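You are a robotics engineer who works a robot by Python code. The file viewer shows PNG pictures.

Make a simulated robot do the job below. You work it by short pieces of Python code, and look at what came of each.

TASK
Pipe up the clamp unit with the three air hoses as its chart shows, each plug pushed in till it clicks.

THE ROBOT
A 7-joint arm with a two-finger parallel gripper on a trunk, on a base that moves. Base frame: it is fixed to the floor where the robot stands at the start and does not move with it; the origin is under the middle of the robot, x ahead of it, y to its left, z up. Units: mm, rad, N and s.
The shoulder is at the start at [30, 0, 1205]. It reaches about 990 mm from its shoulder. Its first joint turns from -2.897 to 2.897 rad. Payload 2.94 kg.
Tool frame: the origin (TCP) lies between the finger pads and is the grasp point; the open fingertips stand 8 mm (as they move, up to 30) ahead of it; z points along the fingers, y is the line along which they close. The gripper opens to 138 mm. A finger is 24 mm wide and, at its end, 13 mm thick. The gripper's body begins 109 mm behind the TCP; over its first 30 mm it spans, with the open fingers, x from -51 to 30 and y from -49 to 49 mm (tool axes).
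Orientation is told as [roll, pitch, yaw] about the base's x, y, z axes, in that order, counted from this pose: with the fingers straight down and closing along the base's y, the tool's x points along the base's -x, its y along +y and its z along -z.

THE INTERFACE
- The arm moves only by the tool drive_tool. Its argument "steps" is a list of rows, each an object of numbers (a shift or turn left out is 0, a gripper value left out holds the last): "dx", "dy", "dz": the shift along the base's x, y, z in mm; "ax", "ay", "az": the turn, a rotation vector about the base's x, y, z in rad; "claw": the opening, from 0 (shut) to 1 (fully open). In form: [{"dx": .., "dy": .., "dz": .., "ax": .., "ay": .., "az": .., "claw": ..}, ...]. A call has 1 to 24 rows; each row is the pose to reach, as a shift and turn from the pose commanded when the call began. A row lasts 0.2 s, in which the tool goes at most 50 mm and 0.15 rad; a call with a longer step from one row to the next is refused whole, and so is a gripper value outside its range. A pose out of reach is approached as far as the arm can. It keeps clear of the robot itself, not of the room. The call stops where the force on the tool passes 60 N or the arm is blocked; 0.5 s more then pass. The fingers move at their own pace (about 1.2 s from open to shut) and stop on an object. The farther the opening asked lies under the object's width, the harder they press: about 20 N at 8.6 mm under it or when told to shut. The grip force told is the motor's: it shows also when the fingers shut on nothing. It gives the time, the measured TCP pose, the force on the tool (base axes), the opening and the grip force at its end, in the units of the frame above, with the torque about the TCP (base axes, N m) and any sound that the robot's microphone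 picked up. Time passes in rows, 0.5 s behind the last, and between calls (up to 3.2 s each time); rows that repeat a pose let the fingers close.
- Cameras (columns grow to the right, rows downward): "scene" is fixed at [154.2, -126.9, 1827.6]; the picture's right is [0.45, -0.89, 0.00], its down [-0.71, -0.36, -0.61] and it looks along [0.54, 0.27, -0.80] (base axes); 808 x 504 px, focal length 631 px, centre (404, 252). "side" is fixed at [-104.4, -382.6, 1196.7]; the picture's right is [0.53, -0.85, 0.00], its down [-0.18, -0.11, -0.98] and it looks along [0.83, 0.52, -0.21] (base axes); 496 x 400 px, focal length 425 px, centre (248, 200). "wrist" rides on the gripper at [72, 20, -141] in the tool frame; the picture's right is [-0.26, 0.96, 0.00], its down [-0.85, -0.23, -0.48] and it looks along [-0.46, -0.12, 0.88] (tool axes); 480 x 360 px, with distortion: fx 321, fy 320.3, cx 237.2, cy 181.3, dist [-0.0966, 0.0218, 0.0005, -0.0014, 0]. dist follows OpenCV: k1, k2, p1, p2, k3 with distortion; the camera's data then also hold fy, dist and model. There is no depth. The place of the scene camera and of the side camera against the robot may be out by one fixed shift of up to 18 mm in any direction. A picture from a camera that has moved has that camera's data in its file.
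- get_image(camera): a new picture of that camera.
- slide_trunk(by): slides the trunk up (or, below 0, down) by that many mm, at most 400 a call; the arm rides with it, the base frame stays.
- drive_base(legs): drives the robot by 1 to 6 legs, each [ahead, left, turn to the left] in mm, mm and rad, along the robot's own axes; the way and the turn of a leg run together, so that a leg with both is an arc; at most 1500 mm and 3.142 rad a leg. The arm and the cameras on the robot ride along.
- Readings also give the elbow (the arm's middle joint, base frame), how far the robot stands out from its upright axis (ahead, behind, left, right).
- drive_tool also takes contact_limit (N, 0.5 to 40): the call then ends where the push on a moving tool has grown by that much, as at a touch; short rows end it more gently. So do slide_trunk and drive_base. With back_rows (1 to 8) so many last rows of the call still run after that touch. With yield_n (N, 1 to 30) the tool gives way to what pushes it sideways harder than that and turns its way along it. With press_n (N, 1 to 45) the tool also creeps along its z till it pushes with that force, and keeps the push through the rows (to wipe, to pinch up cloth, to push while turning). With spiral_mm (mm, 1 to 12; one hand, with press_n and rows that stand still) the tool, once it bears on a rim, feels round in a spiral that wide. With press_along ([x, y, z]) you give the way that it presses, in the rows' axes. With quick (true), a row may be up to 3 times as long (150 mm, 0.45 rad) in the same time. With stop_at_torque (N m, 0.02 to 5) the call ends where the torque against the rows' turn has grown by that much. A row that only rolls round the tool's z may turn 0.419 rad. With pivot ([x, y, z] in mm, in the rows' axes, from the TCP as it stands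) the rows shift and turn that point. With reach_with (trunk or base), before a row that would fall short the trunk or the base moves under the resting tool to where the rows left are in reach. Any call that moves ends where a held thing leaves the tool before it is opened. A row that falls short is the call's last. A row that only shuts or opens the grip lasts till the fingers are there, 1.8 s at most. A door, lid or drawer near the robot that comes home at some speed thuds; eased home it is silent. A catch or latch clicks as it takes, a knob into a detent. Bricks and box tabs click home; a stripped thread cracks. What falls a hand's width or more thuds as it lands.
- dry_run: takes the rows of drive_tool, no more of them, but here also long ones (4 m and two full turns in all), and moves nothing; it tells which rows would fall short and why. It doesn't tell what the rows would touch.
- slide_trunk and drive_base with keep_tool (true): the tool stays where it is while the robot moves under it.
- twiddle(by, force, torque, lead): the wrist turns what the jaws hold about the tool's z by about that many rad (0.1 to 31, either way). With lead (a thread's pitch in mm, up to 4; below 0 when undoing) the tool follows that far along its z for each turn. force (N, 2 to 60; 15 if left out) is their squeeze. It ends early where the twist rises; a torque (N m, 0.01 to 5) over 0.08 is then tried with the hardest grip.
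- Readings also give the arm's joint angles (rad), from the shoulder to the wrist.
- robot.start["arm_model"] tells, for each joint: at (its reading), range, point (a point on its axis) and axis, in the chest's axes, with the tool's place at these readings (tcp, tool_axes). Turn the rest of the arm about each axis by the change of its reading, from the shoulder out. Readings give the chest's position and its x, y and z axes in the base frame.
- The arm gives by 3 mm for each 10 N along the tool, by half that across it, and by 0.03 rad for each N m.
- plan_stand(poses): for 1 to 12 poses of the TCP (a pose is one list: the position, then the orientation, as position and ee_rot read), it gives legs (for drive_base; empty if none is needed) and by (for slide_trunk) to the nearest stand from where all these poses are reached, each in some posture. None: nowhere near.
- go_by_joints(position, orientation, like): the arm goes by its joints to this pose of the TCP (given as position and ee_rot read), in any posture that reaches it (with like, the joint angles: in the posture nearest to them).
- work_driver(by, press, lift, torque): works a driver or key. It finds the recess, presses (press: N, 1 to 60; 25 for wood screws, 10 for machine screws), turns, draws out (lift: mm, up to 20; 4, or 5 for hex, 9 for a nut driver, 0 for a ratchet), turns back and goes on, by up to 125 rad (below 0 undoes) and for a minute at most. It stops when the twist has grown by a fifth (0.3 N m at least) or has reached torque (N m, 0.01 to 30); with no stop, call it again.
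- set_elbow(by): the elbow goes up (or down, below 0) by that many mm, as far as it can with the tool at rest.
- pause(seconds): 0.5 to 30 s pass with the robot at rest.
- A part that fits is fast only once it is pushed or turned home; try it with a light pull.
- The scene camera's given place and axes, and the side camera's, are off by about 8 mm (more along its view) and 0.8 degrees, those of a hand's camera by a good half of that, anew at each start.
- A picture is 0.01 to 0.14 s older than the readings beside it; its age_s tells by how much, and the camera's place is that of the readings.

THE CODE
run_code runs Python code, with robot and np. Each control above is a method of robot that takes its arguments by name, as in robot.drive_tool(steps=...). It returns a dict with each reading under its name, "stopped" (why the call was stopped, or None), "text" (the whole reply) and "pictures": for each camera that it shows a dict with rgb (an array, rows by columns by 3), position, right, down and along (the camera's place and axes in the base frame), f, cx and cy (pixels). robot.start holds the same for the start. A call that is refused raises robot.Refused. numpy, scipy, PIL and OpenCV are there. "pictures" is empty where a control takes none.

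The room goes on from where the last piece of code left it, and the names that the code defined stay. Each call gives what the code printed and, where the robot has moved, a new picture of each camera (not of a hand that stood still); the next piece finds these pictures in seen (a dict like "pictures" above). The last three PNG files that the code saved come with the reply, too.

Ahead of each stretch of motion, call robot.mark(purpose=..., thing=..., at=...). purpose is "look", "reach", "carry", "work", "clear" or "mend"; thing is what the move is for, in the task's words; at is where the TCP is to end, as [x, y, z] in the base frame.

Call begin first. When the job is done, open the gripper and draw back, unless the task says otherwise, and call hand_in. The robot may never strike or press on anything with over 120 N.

Request:
begin()

```text
The code runs in /workdir/runs/start0.
time_s: 0.0
position: [327.9, 282.5, 1247.2]
ee_rot: [0.001, 0.001, -0.001]
wrist_force: [-0.4, -0.3, -0.1]
wrist_torque: [0.01, 0.01, 0.02]
width: 138.1
finger_force: 0.1
joint angles: [-0.229, 0.087, 0.571, 1.712, -0.047, 1.356, 0.808]
elbow: [83.2, 31.7, 1558.9]
trunk travel left (down, up): [-425.0, 29.0]
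robot x, y, heading: [3.5, 0.2, -0.0]
stands out: [378.0, 283.0, 376.0, 283.0]
chest position: [-0.1, 0.2, 1203.9]
chest axes: [[1.0, 0.0, 0.0], [0.0, 1.0, 0.0], [0.0, 0.0, 1.0]]
at 0 s; pictures: scene, wrist, side
```

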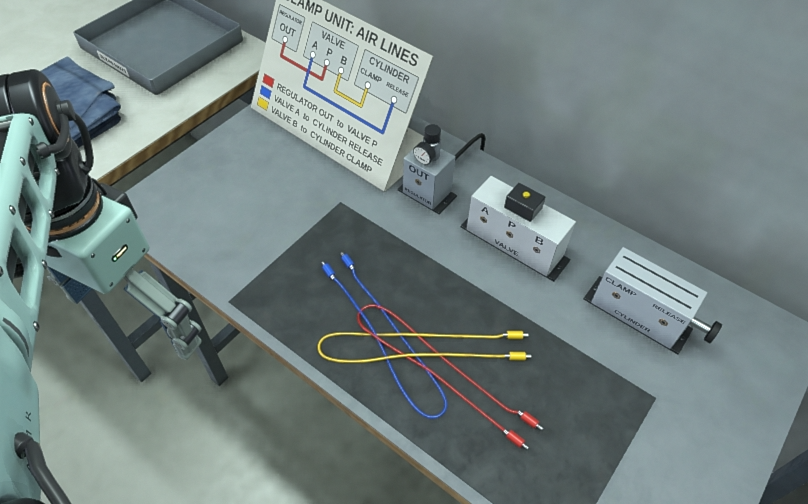

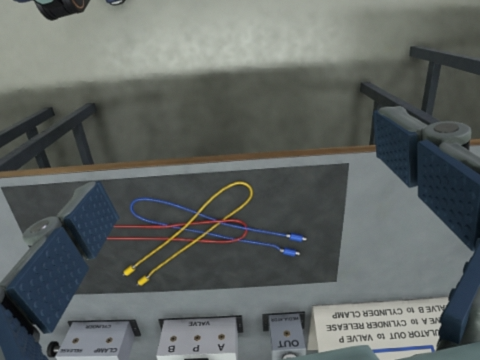

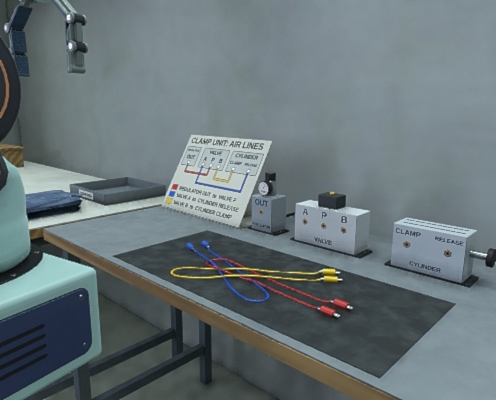

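```python
import numpy as np, cv2
from PIL import Image
S=robot.start
print(S.keys())
for k,v in S.items():
    if k not in('pictures','text'): print(k,v)
for c,p in S['pictures'].items():
    print(c,{k:(v if k!='rgb' else v.shape) for k,v in p.items()})
def crop(p,x0,y0,x1,y1,s,name):
    im=Image.fromarray(p['rgb'][y0:y1,x0:x1]).resize(((x1-x0)*s,(y1-y0)*s),Image.BICUBIC); im.save(name)
P=S['pictures']
crop(P['scene'],240,0,520,230,4,'a.png')
crop(P['scene'],290,230,570,470,4,'b.png')
crop(P['scene'],450,160,740,370,4,'c.png')
```

```text
dict_keys(['stopped', 'text', 'time_s', 'position', 'ee_rot', 'wrist_force', 'wrist_torque', 'width', 'finger_force', 'joint angles', 'elbow', 'trunk travel left (down, up)', 'robot x, y, heading', 'stands out', 'chest position', 'chest axes', 'pictures', 'arm_model'])
stopped None
time_s 0.0
position [327.9, 282.5, 1247.2]
ee_rot [0.001, 0.001, -0.001]
wrist_force [-0.4, -0.3, -0.1]
wrist_torque [0.01, 0.01, 0.02]
width 138.1
finger_force 0.1
joint angles [-0.229, 0.087, 0.571, 1.712, -0.047, 1.356, 0.808]
elbow [83.2, 31.7, 1558.9]
trunk travel left (down, up) [-425.0, 29.0]
robot x, y, heading [3.5, 0.2, -0.0]
stands out [378.0, 283.0, 376.0, 283.0]
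chest position [-0.1, 0.2, 1203.9]
chest axes [[1.0, 0.0, 0.0], [0.0, 1.0, 0.0], [0.0, 0.0, 1.0]]
arm_model {'at': [-0.22829, 0.08692, 0.57037, 1.71269, -0.04765, 1.3556, 0.80739], 'range': [[-2.86234, 2.86234], [-1.46608, 2.05949], [-2.56563, 2.56563], [0.03491, 2.56563], [-2.86234, 2.86234], [-2.00713, 2.00713], [-3.00197, 3.00197]], 'point': [[30.0, 0.0, -140.0], [30.0, 0.0, 0.0], [39.1, 2.1, 107.6], [84.2, 31.6, 356.1], [166.1, 114.7, 365.6], [326.9, 282.7, 314.9], [326.9, 282.7, 244.9]], 'axis': [[0.0, 0.0, -1.0], [-0.2263, 0.9741, 0.0], [0.0845, 0.0196, 0.9962], [-0.7144, 0.6982, 0.0468], [0.6757, 0.7057, -0.2132], [-0.7222, 0.6917, 0.0004], [-0.0001, 0.0004, -1.0]], 'slides': [False, False, False, False, False, False, False], 'tcp': [326.9, 282.8, 42.9], 'tool_axes': [[-1.0, 0.0003, 0.0001], [0.0003, 1.0, 0.0004], [-0.0001, 0.0004, -1.0]]}
scene {'position': array([ 154.2, -126.9, 1827.6]), 'right': array([ 0.4471, -0.8945,  0.    ]), 'down': array([-0.7119, -0.3559, -0.6054]), 'along': array([ 0.5415,  0.2707, -0.7959]), 'f': 630.9, 'cx': 404.0, 'cy': 252.0, 'age_s': 0.039, 'rgb': (504, 808, 3)}
wrist {'position': array([ 253.5,  303.2, 1388.2]), 'right': array([2.619e-01, 9.651e-01, 4.000e-04]), 'down': array([ 0.8489, -0.2306,  0.4755]), 'along': array([ 0.459 , -0.1242, -0.8797]), 'f': 321.0, 'cx': 237.2, 'cy': 181.3, 'fy': 320.3, 'dist': array([-0.0966,  0.0218,  0.0005, -0.0014,  0.    ]), 'model': 'radial', 'age_s': 0.041, 'rgb': (360, 480, 3)}
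side {'position': array([-104.4, -382.6, 1196.7]), 'right': array([ 0.5292, -0.8485,  0.    ]), 'down': array([-0.1776, -0.1108, -0.9778]), 'along': array([ 0.8297,  0.5175, -0.2094]), 'f': 424.8, 'cx': 248.0, 'cy': 200.0, 'age_s': 0.04, 'rgb': (400, 496, 3)}
at 0 s; pictures: a.png, b.png, c.png
```

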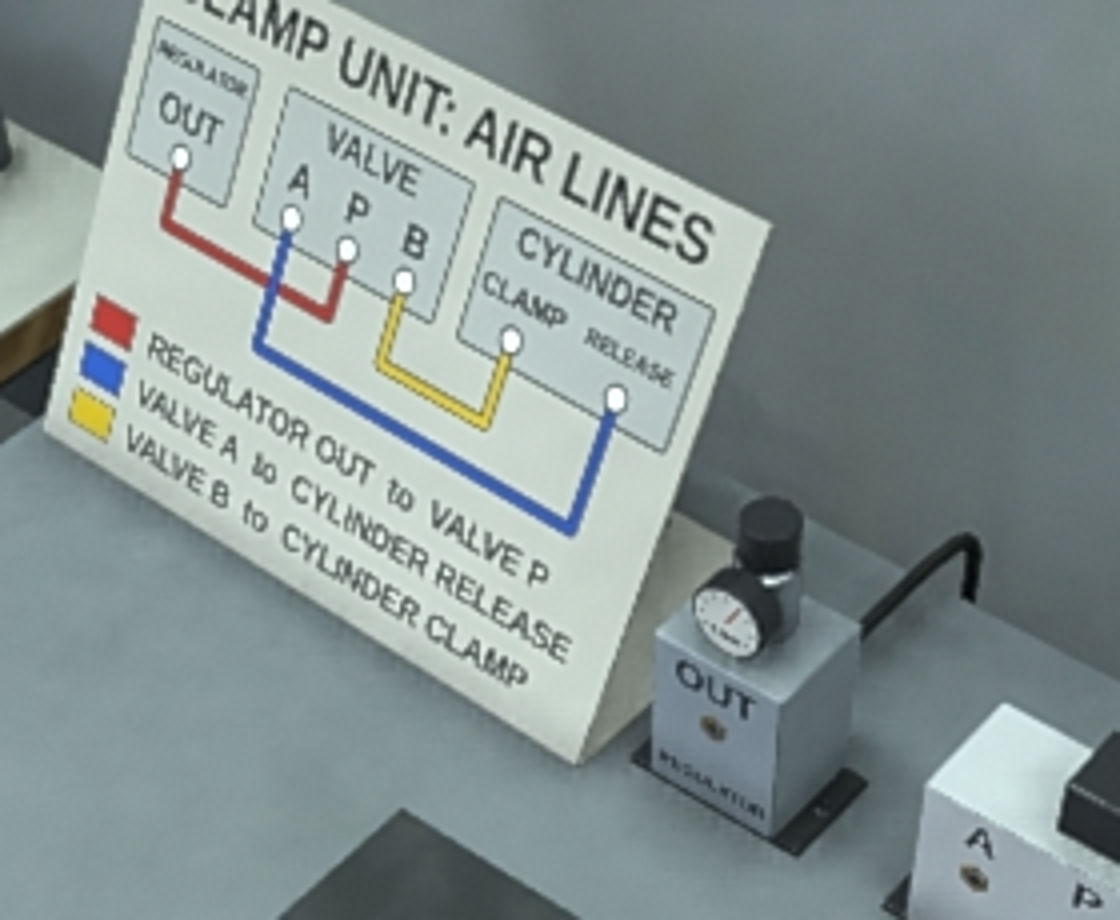

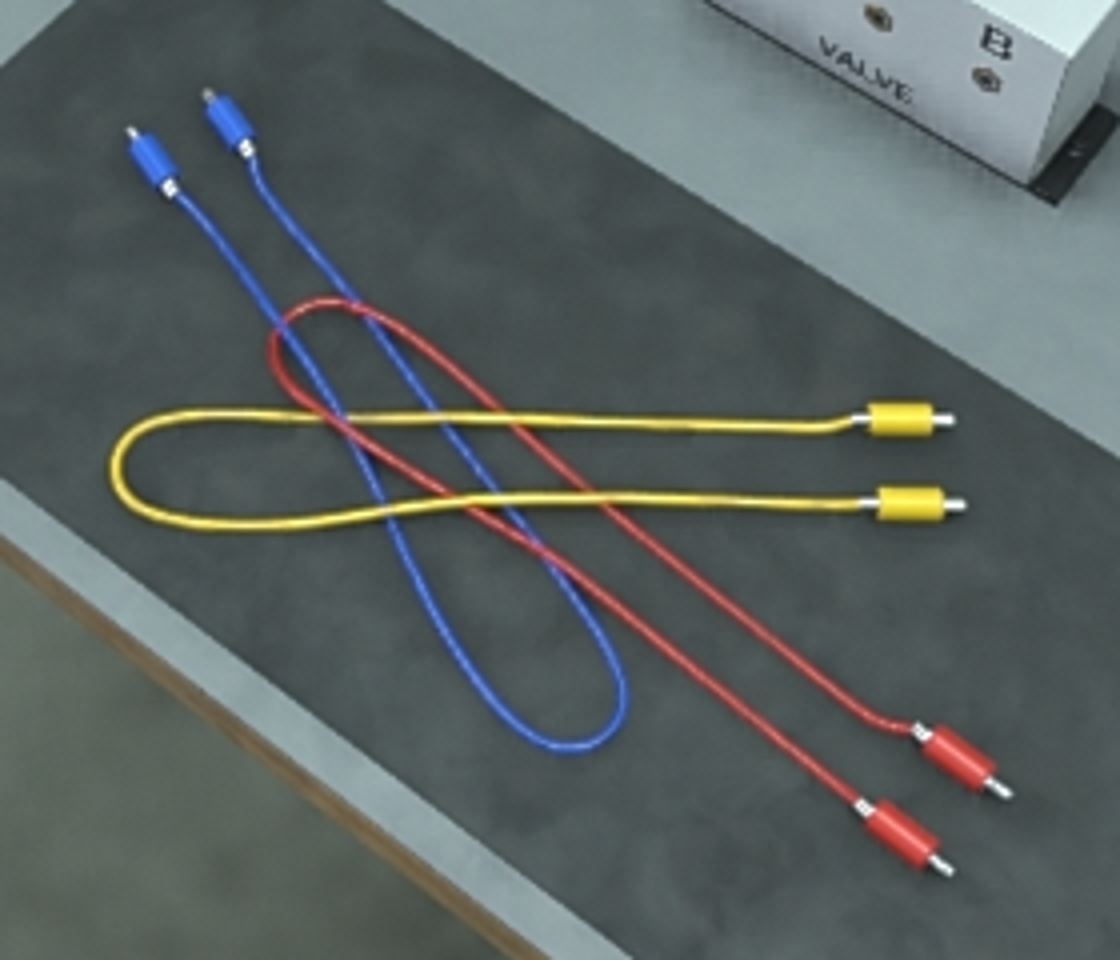

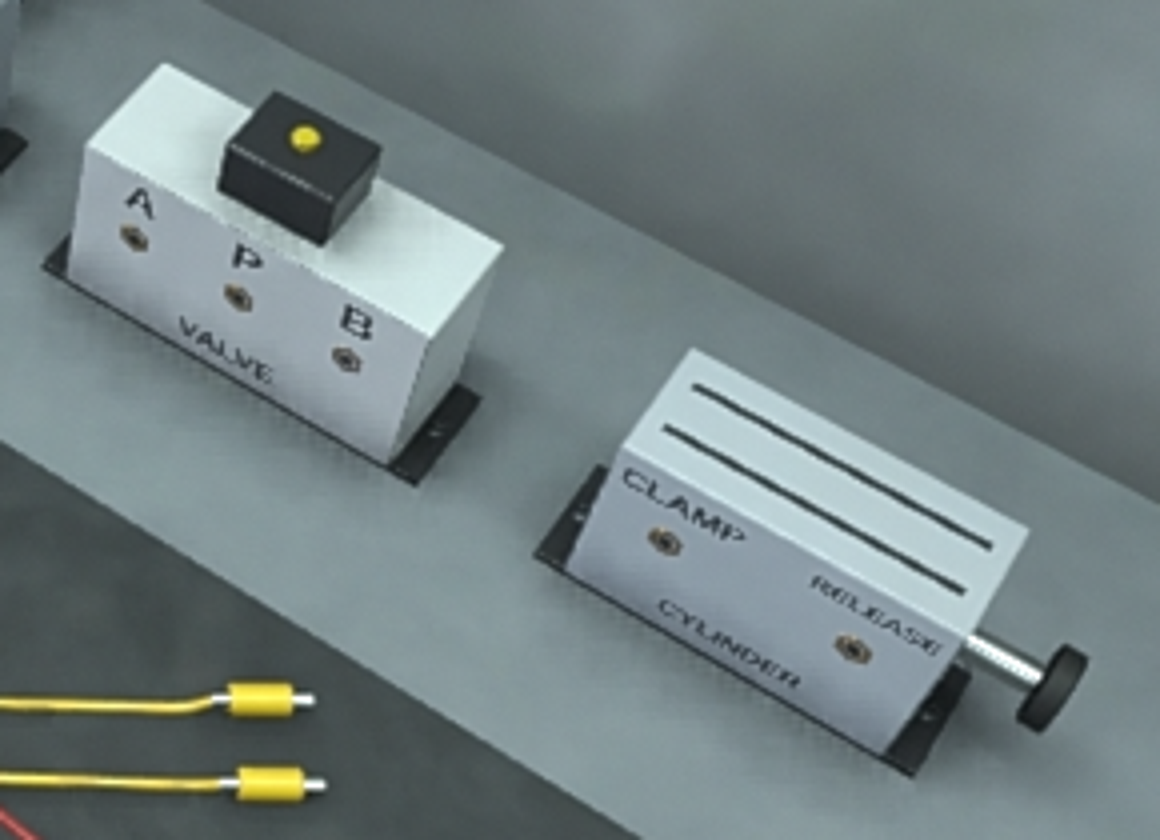

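```python
crop(P['side'],230,160,496,300,5,'a.png')
crop(P['side'],150,220,370,330,6,'b.png')
crop(P['wrist'],40,160,340,360,4,'c.png')
```

```text
at 0 s; pictures: a.png, b.png, c.png
```

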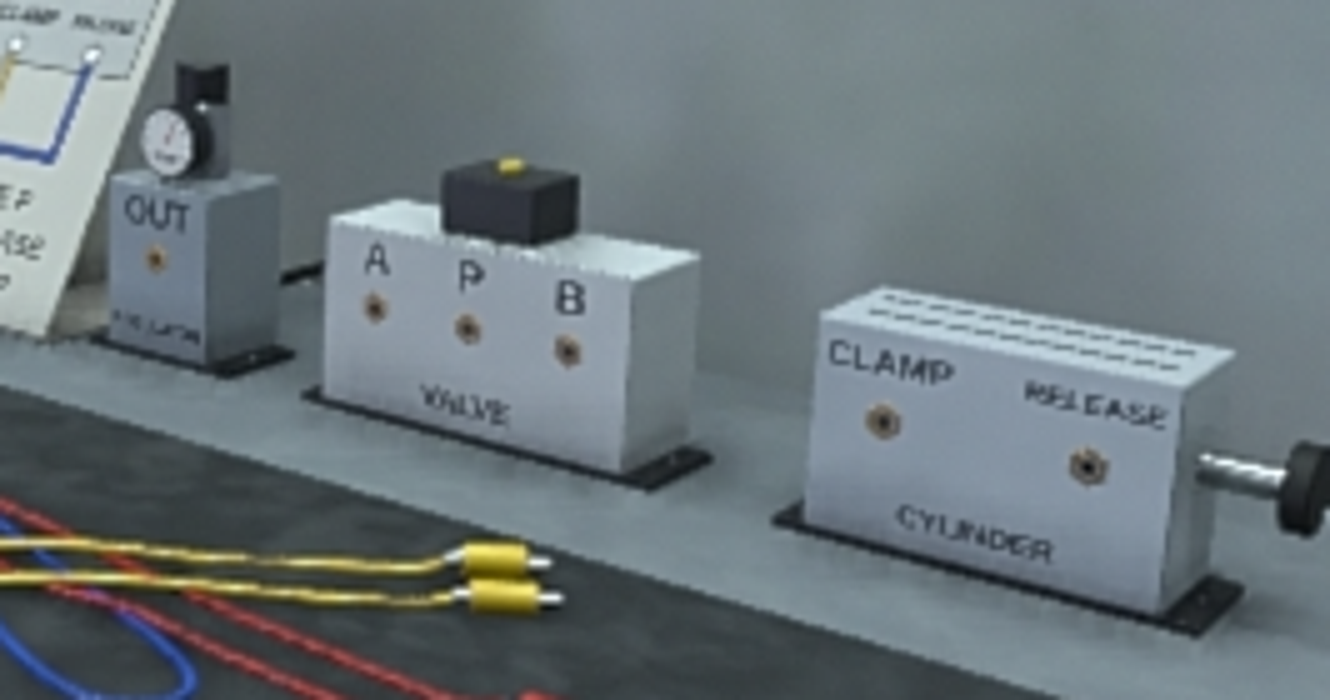

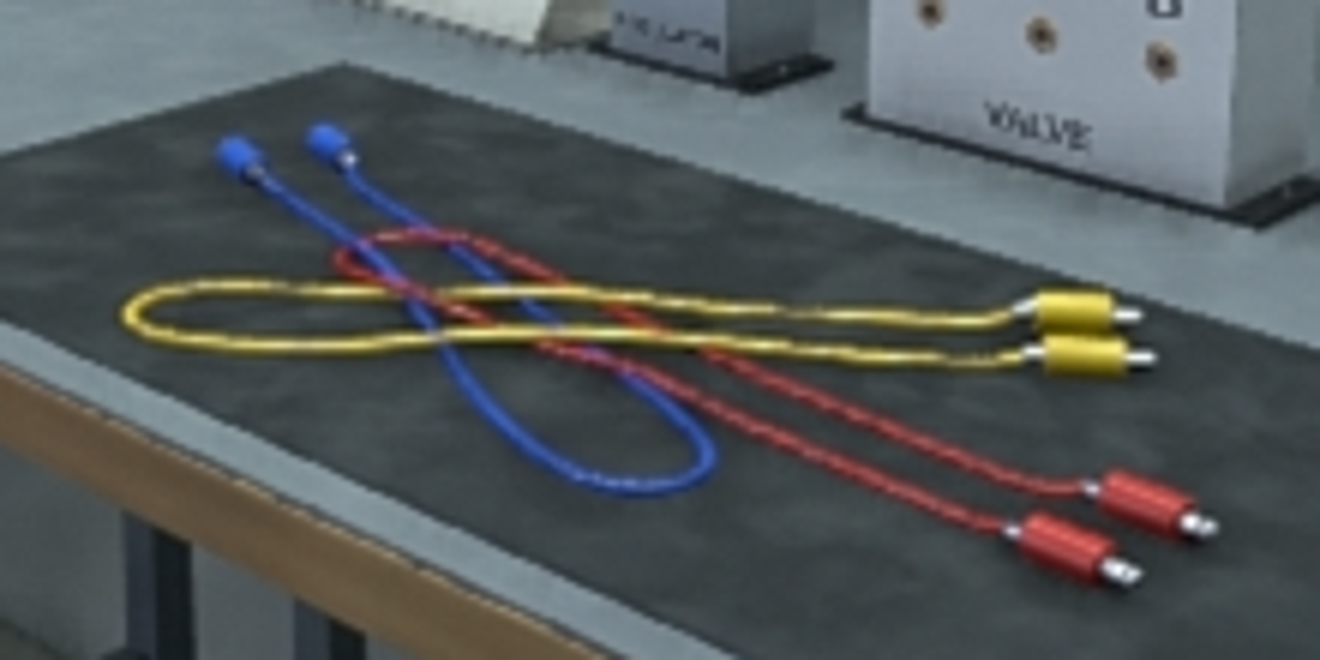

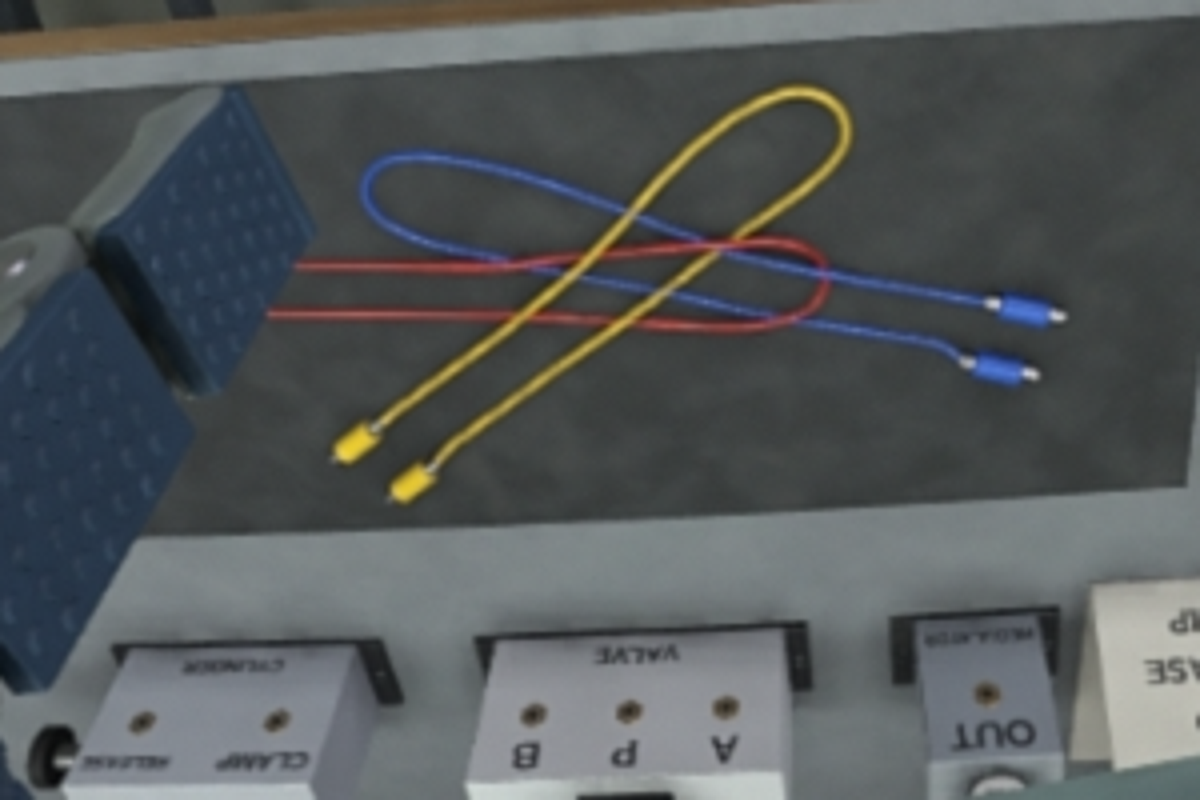

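```python
from scipy.spatial.transform import Rotation as Rot
from scipy.optimize import least_squares
def px(X,Y,x0,y0,s): return np.array([x0+(X+.5)/s-.5,y0+(Y+.5)/s-.5])
def camR(p): return np.array([p['right'],p['down'],p['along']],float)
def proj(p,X,dp=None,dr=None):
    R=camR(p); c=np.array(p['position'],float)
    if dp is not None: c=c+dp
    if dr is not None: R=R@Rot.from_rotvec(dr).as_matrix().T
    q=(np.atleast_2d(X)-c)@R.T; x=q[:,0]/q[:,2]; y=q[:,1]/q[:,2]
    if 'dist' in p:
        k1,k2,p1,p2,k3=p['dist']; r2=x*x+y*y; g=1+k1*r2+k2*r2*r2+k3*r2**3
        x,y=x*g+2*p1*x*y+p2*(r2+2*x*x), y*g+p1*(r2+2*y*y)+2*p2*x*y
    o=np.c_[p['f']*x+p['cx'],p.get('fy',p['f'])*y+p['cy']]
    return o[0] if np.ndim(X)==1 else o
def ray(p,uv):
    if 'dist' in p:
        K=np.array([[p['f'],0,p['cx']],[0,p['fy'],p['cy']],[0,0,1]])
        xy=cv2.undistortPoints(np.array([[uv]],float),K,np.array(p['dist']))[0,0]
    else: xy=(np.array(uv)-[p['cx'],p['cy']])/p['f']
    d=camR(p).T@np.r_[xy,1]; return np.array(p['position'],float),d/np.linalg.norm(d)
def tri(rs):
    A=sum(np.eye(3)-np.outer(d,d) for o,d in rs); b=sum((np.eye(3)-np.outer(d,d))@o for o,d in rs)
    X=np.linalg.solve(A,b); return X,[np.linalg.norm(np.cross(X-o,d)) for o,d in rs]
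obs0={}
def add(c,x0,y0,s,**k):
    for n,(X,Y) in k.items(): obs0.setdefault(n,{})[c]=px(X,Y,x0,y0,s)
add('scene',240,0,4,OUT=(713,728),m1=(404,809))
add('scene',450,160,4,A=(134,238),P=(238,297),B=(346,359),CL=(665,542),RE=(853,649),vTL=(88,146),vTR=(430,337),vBR=(389,461),cTL=(623,446),cTR=(969,637),cBR=(884,756),cBL=(567,566),vBL=(68,277),vTRb=(503,246),cTRb=(1028,530),cTLb=(693,348))
add('side',230,160,5,OUT=(156,259),A=(375,308),P=(468,329),B=(568,351),CL=(883,422),RE=(1088,467),vTL=(330,217),vTR=(632,280),vBR=(621,472),cTL=(821,315),cTR=(1183,388),cBR=(1159,613),cBL=(804,519),vBL=(324,397),vTRb=(700,255),cTRb=(1236,352),cTLb=(882,287))
add('wrist',40,160,4,OUT=(987,692),A=(725,707),P=(628,711),B=(534,714),CL=(276,720),RE=(143,722),bN=(1025,311),bF=(998,369),yN=(355,443),yF=(412,483),m1=(1187,486),vBL=(783,629),vBR=(495,639),cBL=(357,645),cBR=(130,648))
add('scene',290,230,4,bN=(151,160),bF=(229,121),yF=(901,419),yN=(911,504),rF=(958,759),rN=(901,834))
add('side',150,220,6,bN=(238,158),bF=(328,143),yF=(1075,312),yN=(1085,356),rF=(1147,503),rN=(1065,548),m1=(345,63))
P0=S['pictures']
X0={}
for n,o in obs0.items():
    X,e=tri([ray(P0[c],uv) for c,uv in o.items()]); X0[n]=X; print(n,X.round(1),np.round(e,1))
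names=list(obs0); cams=['scene','side','wrist']
def res(v):
    r=[]
    for i,c in enumerate(cams):
        sp,sr=(8,.012) if c!='wrist' else (3,.006)
        r+=list(v[6*i:6*i+3]/sp)+list(v[6*i+3:6*i+6]/sr)
    for j,n in enumerate(names):
        for c,uv in obs0[n].items():
            i=cams.index(c); r+=list((proj(P0[c],v[18+3*j:21+3*j],v[6*i:6*i+3],v[6*i+3:6*i+6])-uv)/.4)
    return np.array(r)
s=least_squares(res,np.r_[np.zeros(18),np.concatenate([X0[n] for n in names])],x_scale='jac')
print(s.x[:18].reshape(3,6).round(4),np.sqrt(np.mean(s.fun[18:]**2))*.4)
X1={n:s.x[18+3*j:21+3*j] for j,n in enumerate(names)}
for n in names: print(n,X1[n].round(1))
cal0=s.x[:18].reshape(3,6)
```

```text
OUT [957.1 239.6 895.5] [5.5 5.3 7.5]
m1 [884.8 385.8 832.8] [5.2 8.6 5. ]
A [924.1  82.7 896.2] [6.2 5.  6. ]
P [912.2  24.3 896.1] [6.8 5.1 5.7]
B [900.9 -33.8 895.6] [6.7 5.6 5.3]
CL [ 866.8 -194.1  896.1] [7.5 5.4 4.3]
RE [ 849.6 -281.1  895.9] [7.9 6.  3.6]
vTL [934.9 115.6 942.3] [4.2 4.2]
vTR [900.9 -65.4 937.8] [4.6 4.6]
vBR [894.  -67.1 840. ] [7.9 4.9 6.8]
cTL [ 881.  -160.2  937.8] [5.7 5.7]
cTR [ 851.6 -314.1  935.1] [5.4 5.4]
cBR [ 842.9 -314.4  839.4] [7.9 6.  3.8]
cBL [ 876.9 -160.3  839. ] [7.3 5.7 5. ]
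vBL [933.9 116.6 837.5] [6.1 4.9 6. ]
vTRb [966.3 -79.3 938.8] [5.2 5.2]
cTRb [ 915.8 -327.2  936.6] [7. 7.]
cTLb [ 946.9 -173.4  938.6] [5.7 5.7]
bN [713.4 313.6 844.5] [8.8 7.  4.4]
bF [749.8 291.9 844.8] [9.  7.  4.2]
yN [705.2 -77.7 843.5] [5.8 8.1 5.4]
yF [743.8 -58.8 842.8] [5.7 7.9 5.4]
rF [ 613.5 -133.4  838.3] [6. 6.]
rN [ 573.5 -122.9  837.4] [5.3 5.3]
[[-4.8318e+00 -6.4787e+00  3.0549e+00 -4.5000e-03  6.3000e-03  1.1000e-02]
 [-3.0160e-01  6.6104e+00  1.6242e+00 -3.0000e-03  1.3000e-03  6.6000e-03]
 [ 7.2200e-01 -1.8500e-02 -6.5770e-01  9.0000e-04 -1.2000e-03 -2.2000e-03]] 0.15051070416269502
OUT [938.1 239.2 901.4]
m1 [865.7 382.3 839.7]
A [908.   84.7 901.5]
P [897.1  27.  901.2]
B [886.6 -30.5 900.5]
CL [ 855.  -189.5  900.8]
RE [ 838.9 -275.8  900.5]
vTL [912.8 115.1 946.8]
vTR [880.9 -63.8 943.4]
vBR [880.8 -63.7 845.3]
cTL [ 862.3 -157.2  943.7]
cTR [ 835.  -309.3  942. ]
cBR [ 832.4 -309.1  844.5]
cBL [ 864.4 -156.2  844.2]
vBL [916.8 117.8 843.8]
vTRb [945.7 -76.7 944.2]
cTRb [ 898.9 -321.3  942.9]
cTLb [ 927.6 -169.6  944.4]
bN [699.1 311.5 849.8]
bF [735.2 290.2 850.1]
yN [694.9 -75.4 847.7]
yF [732.6 -56.4 847.3]
rF [ 595.3 -134.3  848.3]
rN [ 555.4 -124.6  847.9]
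at 0 s; pictures: none, as the robot has not moved
```

```python
def corr(p,c):
    q=dict(p); R=camR(p)@Rot.from_rotvec(c[3:]).as_matrix().T
    q['right'],q['down'],q['along']=R; q['position']=np.array(p['position'])+c[:3]; return q
C0={c:corr(P0[c],cal0[i]) for i,c in enumerate(cams)}
def onz(p,uv,z):
    o,d=ray(p,uv); return o+d*(z-o[2])/d[2]
print('edge',[onz(C0['scene'],px(*q,290,230,4),838).round() for q in [(0,535),(553,958)]])
print('edge w',[onz(C0['wrist'],px(*q,40,160,4),838).round() for q in [(0,57),(880,0)]])
for n,pts in dict(yF=[(852,419),(869,419),(933,419),(955,420),(901,403),(901,436)],yN=[(860,504),(878,504),(944,504),(967,505),(911,487),(911,521)],
   rF=[(915,728),(930,738),(988,781),(1012,796)],rN=[(857,802),(873,814),(931,856),(954,873)],bN=[(174,193),(165,181),(138,140),(129,128)],bF=[(250,155),(243,141),(214,101),(205,90)]).items():
    W=np.array([onz(C0['scene'],px(*q,290,230,4),848) for q in pts]); d=W[3]-W[0]
    print(n,W.round(1)[:,:2].tolist(),np.linalg.norm(np.diff(W,axis=0),axis=1).round(1),np.degrees(np.arctan2(d[1],d[0])).round(1))
for n,a,b in [('knob',px(770,520,240,0,4),px(203,66,230,160,5)),('gauge',px(727,622,240,0,4),px(167,141,230,160,5)),('btn',px(305,137,450,160,4),px(511,162,230,160,5)),('solTR',px(333,200,450,160,4),px(532,189,230,160,5)),('regTR',px(782,700,240,0,4),px(207,198,230,160,5)),('chartTR',px(771,224,240,0,4),np.array([273,141.])),('chartBR',px(578,765,240,0,4),px(45,339,230,160,5))]:
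    print(n,tri([ray(C0['scene'],a),ray(C0['side'],b)]))
yawP=np.radians(-10.6); nIn=np.array([np.cos(yawP),np.sin(yawP),0])
for tilt in (0,-.26):
    poses=[list(X1[n]-nIn*22+[0,0,22])+[0,tilt,yawP] for n in ['OUT','RE']]+[[695,-75,870,0,tilt,-1.1],[555,-125,870,0,tilt,-1.8],[735,290,870,0,tilt,1.2]]
    print(robot.plan_stand(poses=[[float(v) for v in p] for p in poses]))
crop(P['scene'],345,295,465,385,10,'a.png')
crop(P['wrist'],150,200,270,260,10,'b.png')
```

```text
edge [array([505., 271., 838.]), array([451., -22., 838.])]
edge w [array([ 421., -148.,  838.]), array([508., 278., 838.])]
yF [[722.0, -37.0], [725.4, -43.7], [738.4, -69.0], [742.4, -77.8], [739.5, -53.4], [723.9, -59.5]] [ 7.5 28.4  9.7 24.6 16.7] -63.4
yN [[684.5, -55.8], [688.0, -62.7], [701.1, -88.2], [705.2, -97.2], [702.3, -72.5], [686.9, -78.4]] [ 7.8 28.6  9.9 24.9 16.5] -63.4
rF [[599.7, -113.7], [598.4, -120.7], [592.0, -148.0], [590.5, -158.8]] [ 7.1 28.1 10.8] -101.5
rN [[559.7, -104.2], [558.0, -111.8], [552.5, -138.6], [550.2, -149.1]] [ 7.7 27.3 10.8] -101.9
bN [[688.7, 292.8], [692.7, 300.2], [707.2, 324.1], [711.3, 331.6]] [ 8.3 28.   8.6] 59.8
bF [[724.2, 272.0], [729.7, 279.0], [744.0, 303.5], [747.7, 310.8]] [ 9.  28.3  8.2] 58.8
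knob (array([ 977.54841343,  231.15669682, 1011.56302051]), [np.float64(0.09555625309148984), np.float64(0.09555625309140453)])
gauge (array([944.34805396, 236.16167009, 971.32966867]), [np.float64(0.19715750202626214), np.float64(0.19715750202606228)])
btn (array([929.85824893,  19.93623651, 984.48870458]), [np.float64(0.06093939050970959), np.float64(0.060939390509677546)])
solTR (array([906.40113659,  -2.08648791, 976.96716692]), [np.float64(1.2241772234631991), np.float64(1.2241772234631592)])
regTR (array([933.8107782 , 201.88033378, 943.4859565 ]), [np.float64(0.962081460630489), np.float64(0.9620814606306232)])
chartTR (array([1078.43008794,  280.87008733, 1095.91362006]), [np.float64(1.4242331422768413), np.float64(1.4242331422767993)])
chartBR (array([932.00037923, 313.91271402, 842.86540148]), [np.float64(0.5712342545604593), np.float64(0.5712342545604286)])
{'stopped': None, 'text': 'legs: [[300.0, 75.0, 0.0]]\nby: 0.0', 'legs': [[300.0, 75.0, 0.0]], 'by': 0.0, 'pictures': {}}
{'stopped': None, 'text': 'legs: [[300.0, 75.0, 0.0]]\nby: 0.0', 'legs': [[300.0, 75.0, 0.0]], 'by': 0.0, 'pictures': {}}
at 0 s; pictures: scene, wrist, side, a.png, b.png
```

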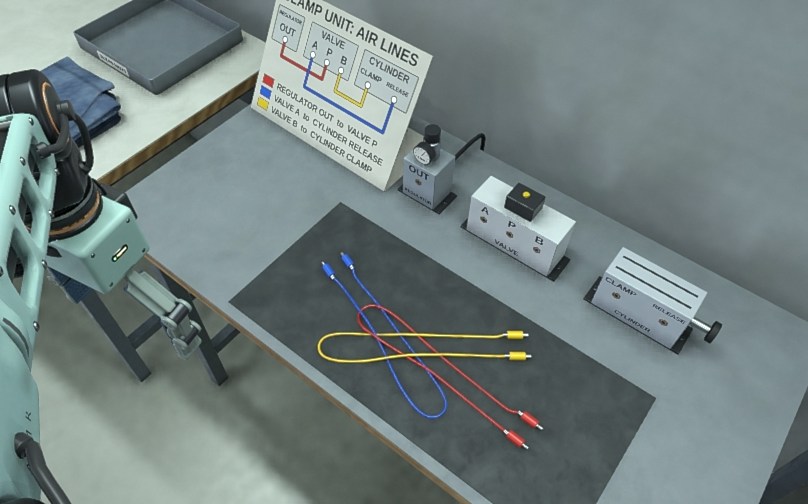

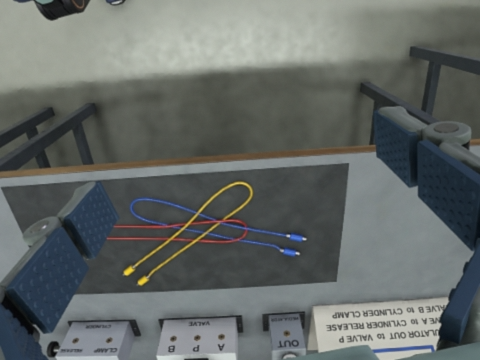

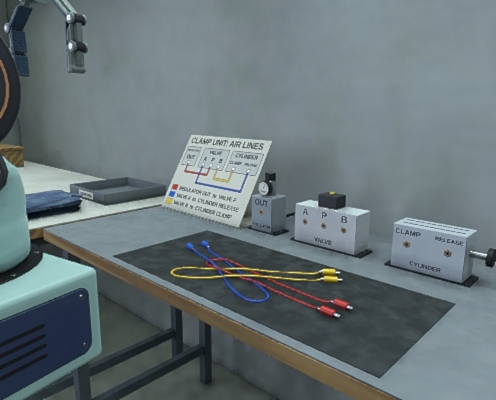

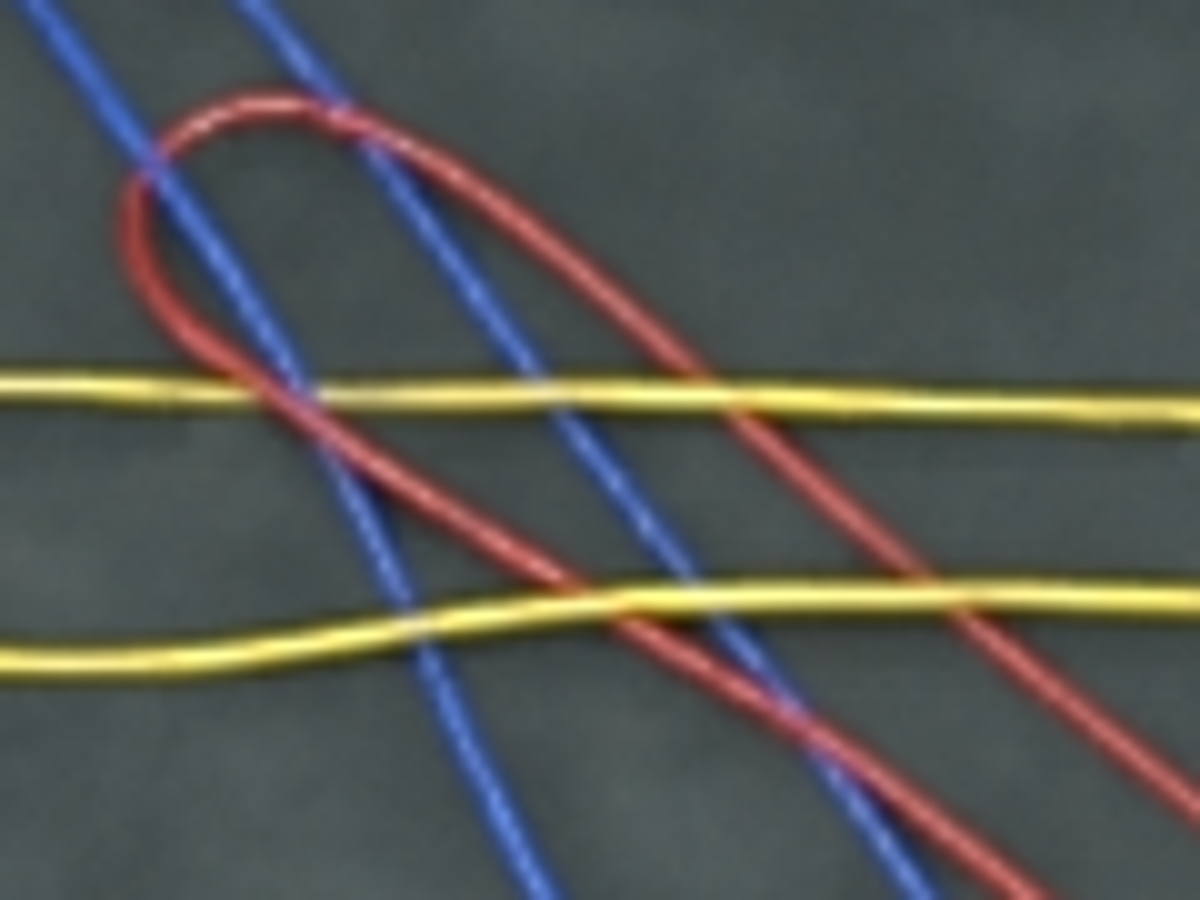

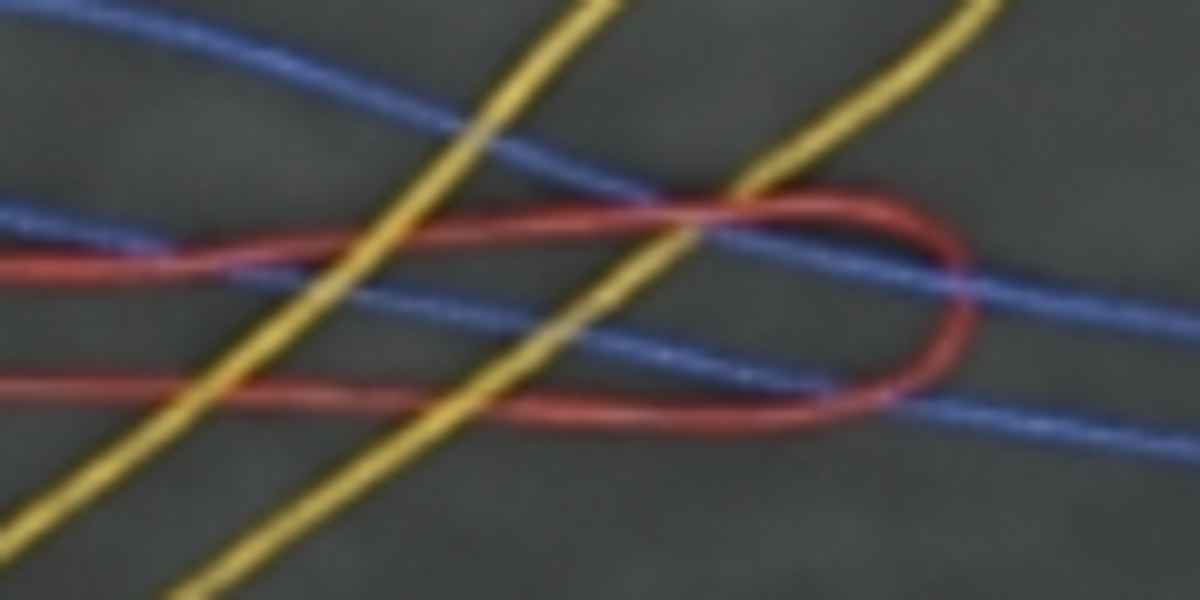

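```python
AM=S['arm_model']
def fk(q):
    T=np.eye(4); pts=[]
    for a,p,q0,qi in zip(AM['axis'],AM['point'],AM['at'],q):
        a=np.array(a)/np.linalg.norm(a); R=Rot.from_rotvec(a*(qi-q0)).as_matrix(); M=np.eye(4); M[:3,:3]=R; M[:3,3]=np.array(p)-R@p
        T=T@M; pts.append(T[:3,:3]@p+T[:3,3])
    return T[:3,:3]@AM['tcp']+T[:3,3],T[:3,:3]@np.array(AM['tool_axes']).T,pts
R0=np.diag([-1.,1,-1])
def Rt(rpy): return Rot.from_euler('xyz',rpy).as_matrix()@R0
def ik(p,R,q0):
    lo,hi=np.array(AM['range']).T
    def f(q):
        a,b,_=fk(q); return np.r_[a-p,300*Rot.from_matrix(b@R.T).as_rotvec(),2*(q-q0)]
    s=least_squares(f,np.clip(q0,lo+1e-3,hi-1e-3),bounds=(lo,hi)); return s.x,np.linalg.norm(s.fun[:6])
vL=np.array([-nIn[1],nIn[0],0])
TILT=-0.21
for d,v,h in [(190,145,yawP),(190,145,0),(175,130,yawP)]:
    b=d*nIn+v*vL; Rb=Rot.from_euler('z',h).as_matrix(); print('stand',b.round(),h)
    for n,yw in [('OUT',yawP),('A',yawP),('B',yawP),('RE',yawP),('yF',-1.1),('rN',-1.78),('bN',1.04)]:
        X=Rb.T@(X1[n]-b); R=Rb.T@Rt([0,TILT,yw]); tcp=X-25*R[:,2]-(Rb.T@nIn*17 if n in('OUT','A','B','RE') else 0)
        q,e=ik(tcp-[0,0,1204],R,np.array(AM['at']))
        print(' ',n,proj(C0['scene'],X).round(),proj(C0['side'],X).round(),q.round(2),round(e,1))
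crop(P['wrist'],0,0,200,60,5,'a.png')
```

```text
stand [213. 108.   0.] -0.18500490071139894
  OUT [345. 268.] [201. 231.] [-0.29  1.05  0.26  1.13 -0.42  0.82  0.66] 0.0
  A [423. 302.] [255. 241.] [-0.    0.92  0.28  1.4  -0.42  0.67  0.46] 0.0
  B [485. 329.] [302. 251.] [ 0.22  0.91  0.31  1.44 -0.4   0.64  0.25] 0.0
  RE [631. 393.] [426. 275.] [ 0.63  1.06  0.39  1.15 -0.34  0.8  -0.25] 0.0
  yF [477. 430.] [293. 306.] [-0.07  0.8  -0.13  1.87 -0.2   0.36  1.08] 0.0
  rN [497. 558.] [306. 369.] [-0.04  0.69 -0.36  2.24  0.12  0.2   1.24] 0.0
  bN [258. 387.] [115. 281.] [-0.09  0.85  0.56  1.94 -0.79  0.37 -0.05] 0.0
stand [213. 108.   0.] 0
  OUT [419. 280.] [254. 235.] [-0.11  1.04  0.23  1.14 -0.38  0.81  0.64] 0.0
  A [493. 328.] [308. 250.] [ 0.17  0.92  0.25  1.4  -0.38  0.66  0.42] 0.0
  B [554. 367.] [358. 264.] [ 0.4   0.91  0.29  1.44 -0.36  0.63  0.21] 0.0
  RE [702. 462.] [502. 304.] [ 0.81  1.06  0.36  1.13 -0.3   0.8  -0.28] 0.0
  yF [530. 470.] [341. 326.] [ 0.11  0.8  -0.15  1.86 -0.16  0.35  1.04] 0.0
  rN [532. 609.] [344. 402.] [ 0.16  0.69 -0.37  2.23  0.14  0.2   1.21] 0.0
  bN [316. 386.] [162. 283.] [ 0.1   0.84  0.54  1.95 -0.76  0.36 -0.09] 0.0
stand [196.  96.   0.] -0.18500490071139894
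  OUT [342. 259.] [200. 228.] [-0.32  1.11  0.26  1.   -0.41  0.89  0.65] 0.0
  A [419. 292.] [253. 238.] [-0.03  0.97  0.28  1.31 -0.41  0.72  0.46] 0.0
  B [480. 319.] [299. 248.] [ 0.19  0.94  0.31  1.37 -0.4   0.68  0.26] 0.0
  RE [624. 382.] [419. 271.] [ 0.59  1.08  0.38  1.1  -0.34  0.82 -0.22] 0.0
  yF [472. 418.] [290. 301.] [-0.09  0.82 -0.12  1.81 -0.21  0.4   1.12] 0.0
  rN [491. 543.] [301. 360.] [-0.09  0.7  -0.36  2.21  0.11  0.23  1.3 ] 0.0
  bN [256. 376.] [116. 278.] [-0.1   0.89  0.57  1.87 -0.76  0.42 -0.08] 0.0
at 0 s; pictures: a.png
```

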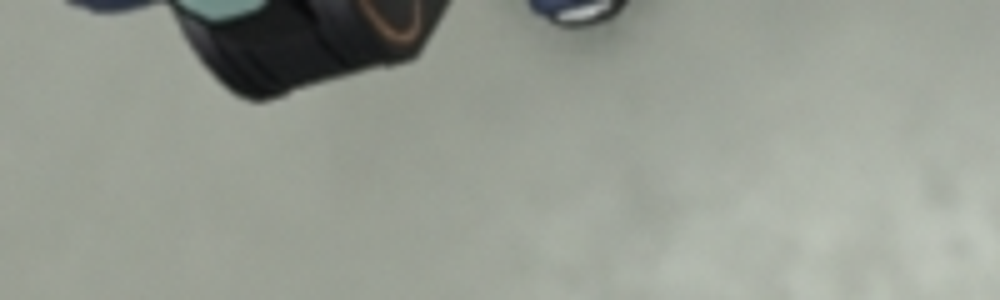

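```python
def show(r):
    print({k:r[k] for k in r if k in('stopped','time_s','position','ee_rot','wrist_force','wrist_torque','width','finger_force','joint angles','elbow','robot x, y, heading','chest position')})
    extra=[k for k in r if k not in S]
    for k in extra: print('  ',k,r[k])
robot.mark(purpose='reach',thing='yellow air hose plug',at=[587,325,1247])
r=robot.drive_base(legs=[[202,127,-0.185]])
print(r['text'])
```

```text
time_s: 2.1
position: [587.4, 328.6, 1247.0]
ee_rot: [0.0, 0.001, -0.179]
wrist_force: [-0.2, 0.4, 0.7]
wrist_torque: [-0.01, 0.01, 0.0]
width: 138.1
finger_force: 0.0
joint angles: [-0.229, 0.087, 0.571, 1.712, -0.047, 1.356, 0.808]
elbow: [302.0, 124.2, 1560.8]
trunk travel left (down, up): [-425.0, 29.0]
robot x, y, heading: [212.8, 109.5, -0.181]
stands out: [378.0, 283.0, 376.0, 283.0]
chest position: [215.4, 109.4, 1205.0]
chest axes: [[0.9838, -0.179, -0.0002], [0.179, 0.9838, 0.0], [0.0002, 0.0, 1.0]]
at 2 s; pictures: scene, wrist, side
```

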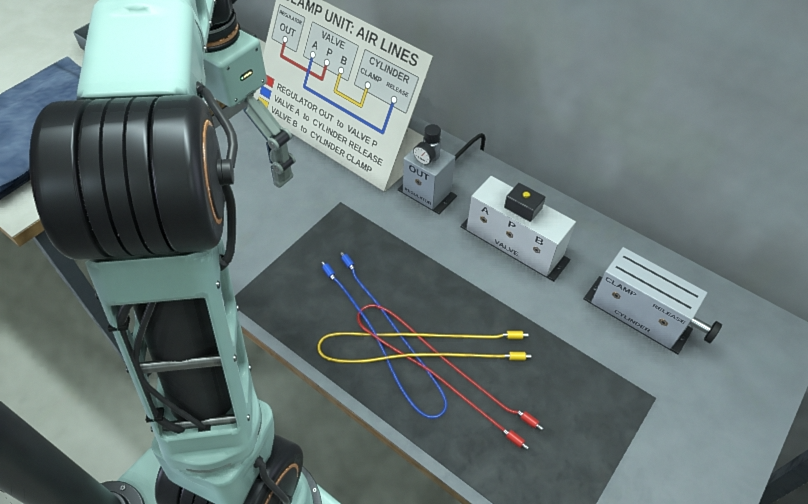

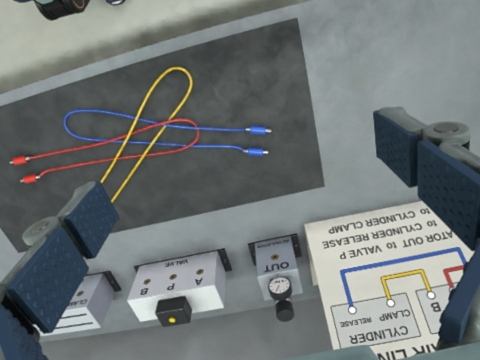

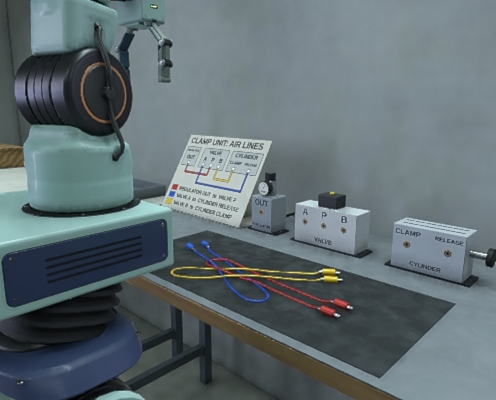

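```python
from scipy.spatial.transform import Slerp
cur=r
WP={'w0':P0['wrist'],'w1':robot.get_image(camera='wrist')['pictures']['wrist']}
def pose(r=None):
    r=r or cur
    return np.array(r['position'],float),Rt(r['ee_rot'])
def rows_to(way,claw=None,vmax=40,wmax=.11,claw_at=(0,1),nmin=3,smooth=True):
    """way: list of (p,R); eased, corner-rounded path from the present pose"""
    p0,Rc=pose(); ps=[p0]+[np.array(w[0],float) for w in way]; Rs=Rot.from_matrix([Rc]+[w[1] for w in way])
    L=[max(np.linalg.norm(ps[i+1]-ps[i])/vmax,(Rs[i+1]*Rs[i].inv()).magnitude()/wmax,1e-3) for i in range(len(way))]
    t=np.r_[0,np.cumsum(L)]; T=t[-1]; sl=Slerp(t,Rs)
    n=max(nmin,int(np.ceil(T+2))); n=min(n,24)
    w=np.ones(n); k=min(2,n//2)
    for i in range(k): w[i]=w[-1-i]=(i+1)/(k+1)
    s=np.cumsum(w)/w.sum()*T; s[-1]=T
    Pm=np.array([np.interp(s,t,np.array(ps)[:,j]) for j in range(3)]).T
    if smooth and len(way)>1 and n>3:
        Q=np.vstack([p0,Pm]); Pm[:-1]=.25*Q[:-2]+.5*Q[1:-1]+.25*Q[2:]
    c0=cur['width']/138.; rows=[]
    for i in range(n):
        d=Pm[i]-p0; a=(sl(min(s[i],T))*Rs[0].inv()).as_rotvec()
        row=dict(dx=float(d[0]),dy=float(d[1]),dz=float(d[2]),ax=float(a[0]),ay=float(a[1]),az=float(a[2]))
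        if claw is not None:
            f=np.clip(((i+1)/n-claw_at[0])/(claw_at[1]-claw_at[0]),0,1); row['claw']=float(np.clip(c0+(claw-c0)*f,0,1))
        rows.append(row)
    return rows
def drive(rows,**k):
    global cur
    cur=robot.drive_tool(steps=rows,**k); print(cur['text'].split('trunk travel')[0].replace('\n',' | ')); 
    tail=cur['text'].split('chest axes')[-1].split('\n')[1:]
    if tail: print(tail)
    return cur
def snap(name):
    WP[name]=robot.get_image(camera='wrist')['pictures']['wrist']; WP[name]['pose']=pose(); return WP[name]
def go(way,claw=None,**k):
    kk={a:k.pop(a) for a in list(k) if a in('vmax','wmax','claw_at','nmin','smooth')}
    return drive(rows_to(way,claw,**kk),**k)
def hd(y): return np.array([np.cos(y),np.sin(y),0])
yw=np.radians(-63.4); Rg=Rt([0,TILT,yw]); gp=X1['yF']-2*hd(yw)
hov=gp-(25.5+65)*Rg[:,2]
rows=rows_to([(hov,Rg)],claw=32/138,claw_at=(0,.8))
print(robot.dry_run(steps=rows)['text'])
robot.mark(purpose='reach',thing='yellow air hose plug',at=[float(v) for v in gp-25.5*Rg[:,2]])
drive(rows); print(hov)
w=snap('w2'); crop(w,0,0,480,360,3,'a.png')
```

```text
every row is in reach
time_s: 5.5 | position: [723.8, -39.4, 935.0] | ee_rot: [0.003, -0.213, -1.104] | wrist_force: [0.2, -0.5, 0.8] | wrist_torque: [-0.01, -0.04, 0.01] | width: 31.9 | finger_force: 0.1 | joint angles: [0.033, 0.634, 0.014, 1.927, -0.379, 0.476, 1.232] | elbow: [484.6, 52.1, 1476.4] | joints allow a turn about the tool's z of: [2.967, -4.887] | 
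[723.29591851 -37.77421525 935.85888828]
at 5 s; pictures: scene, wrist, side, a.png
```

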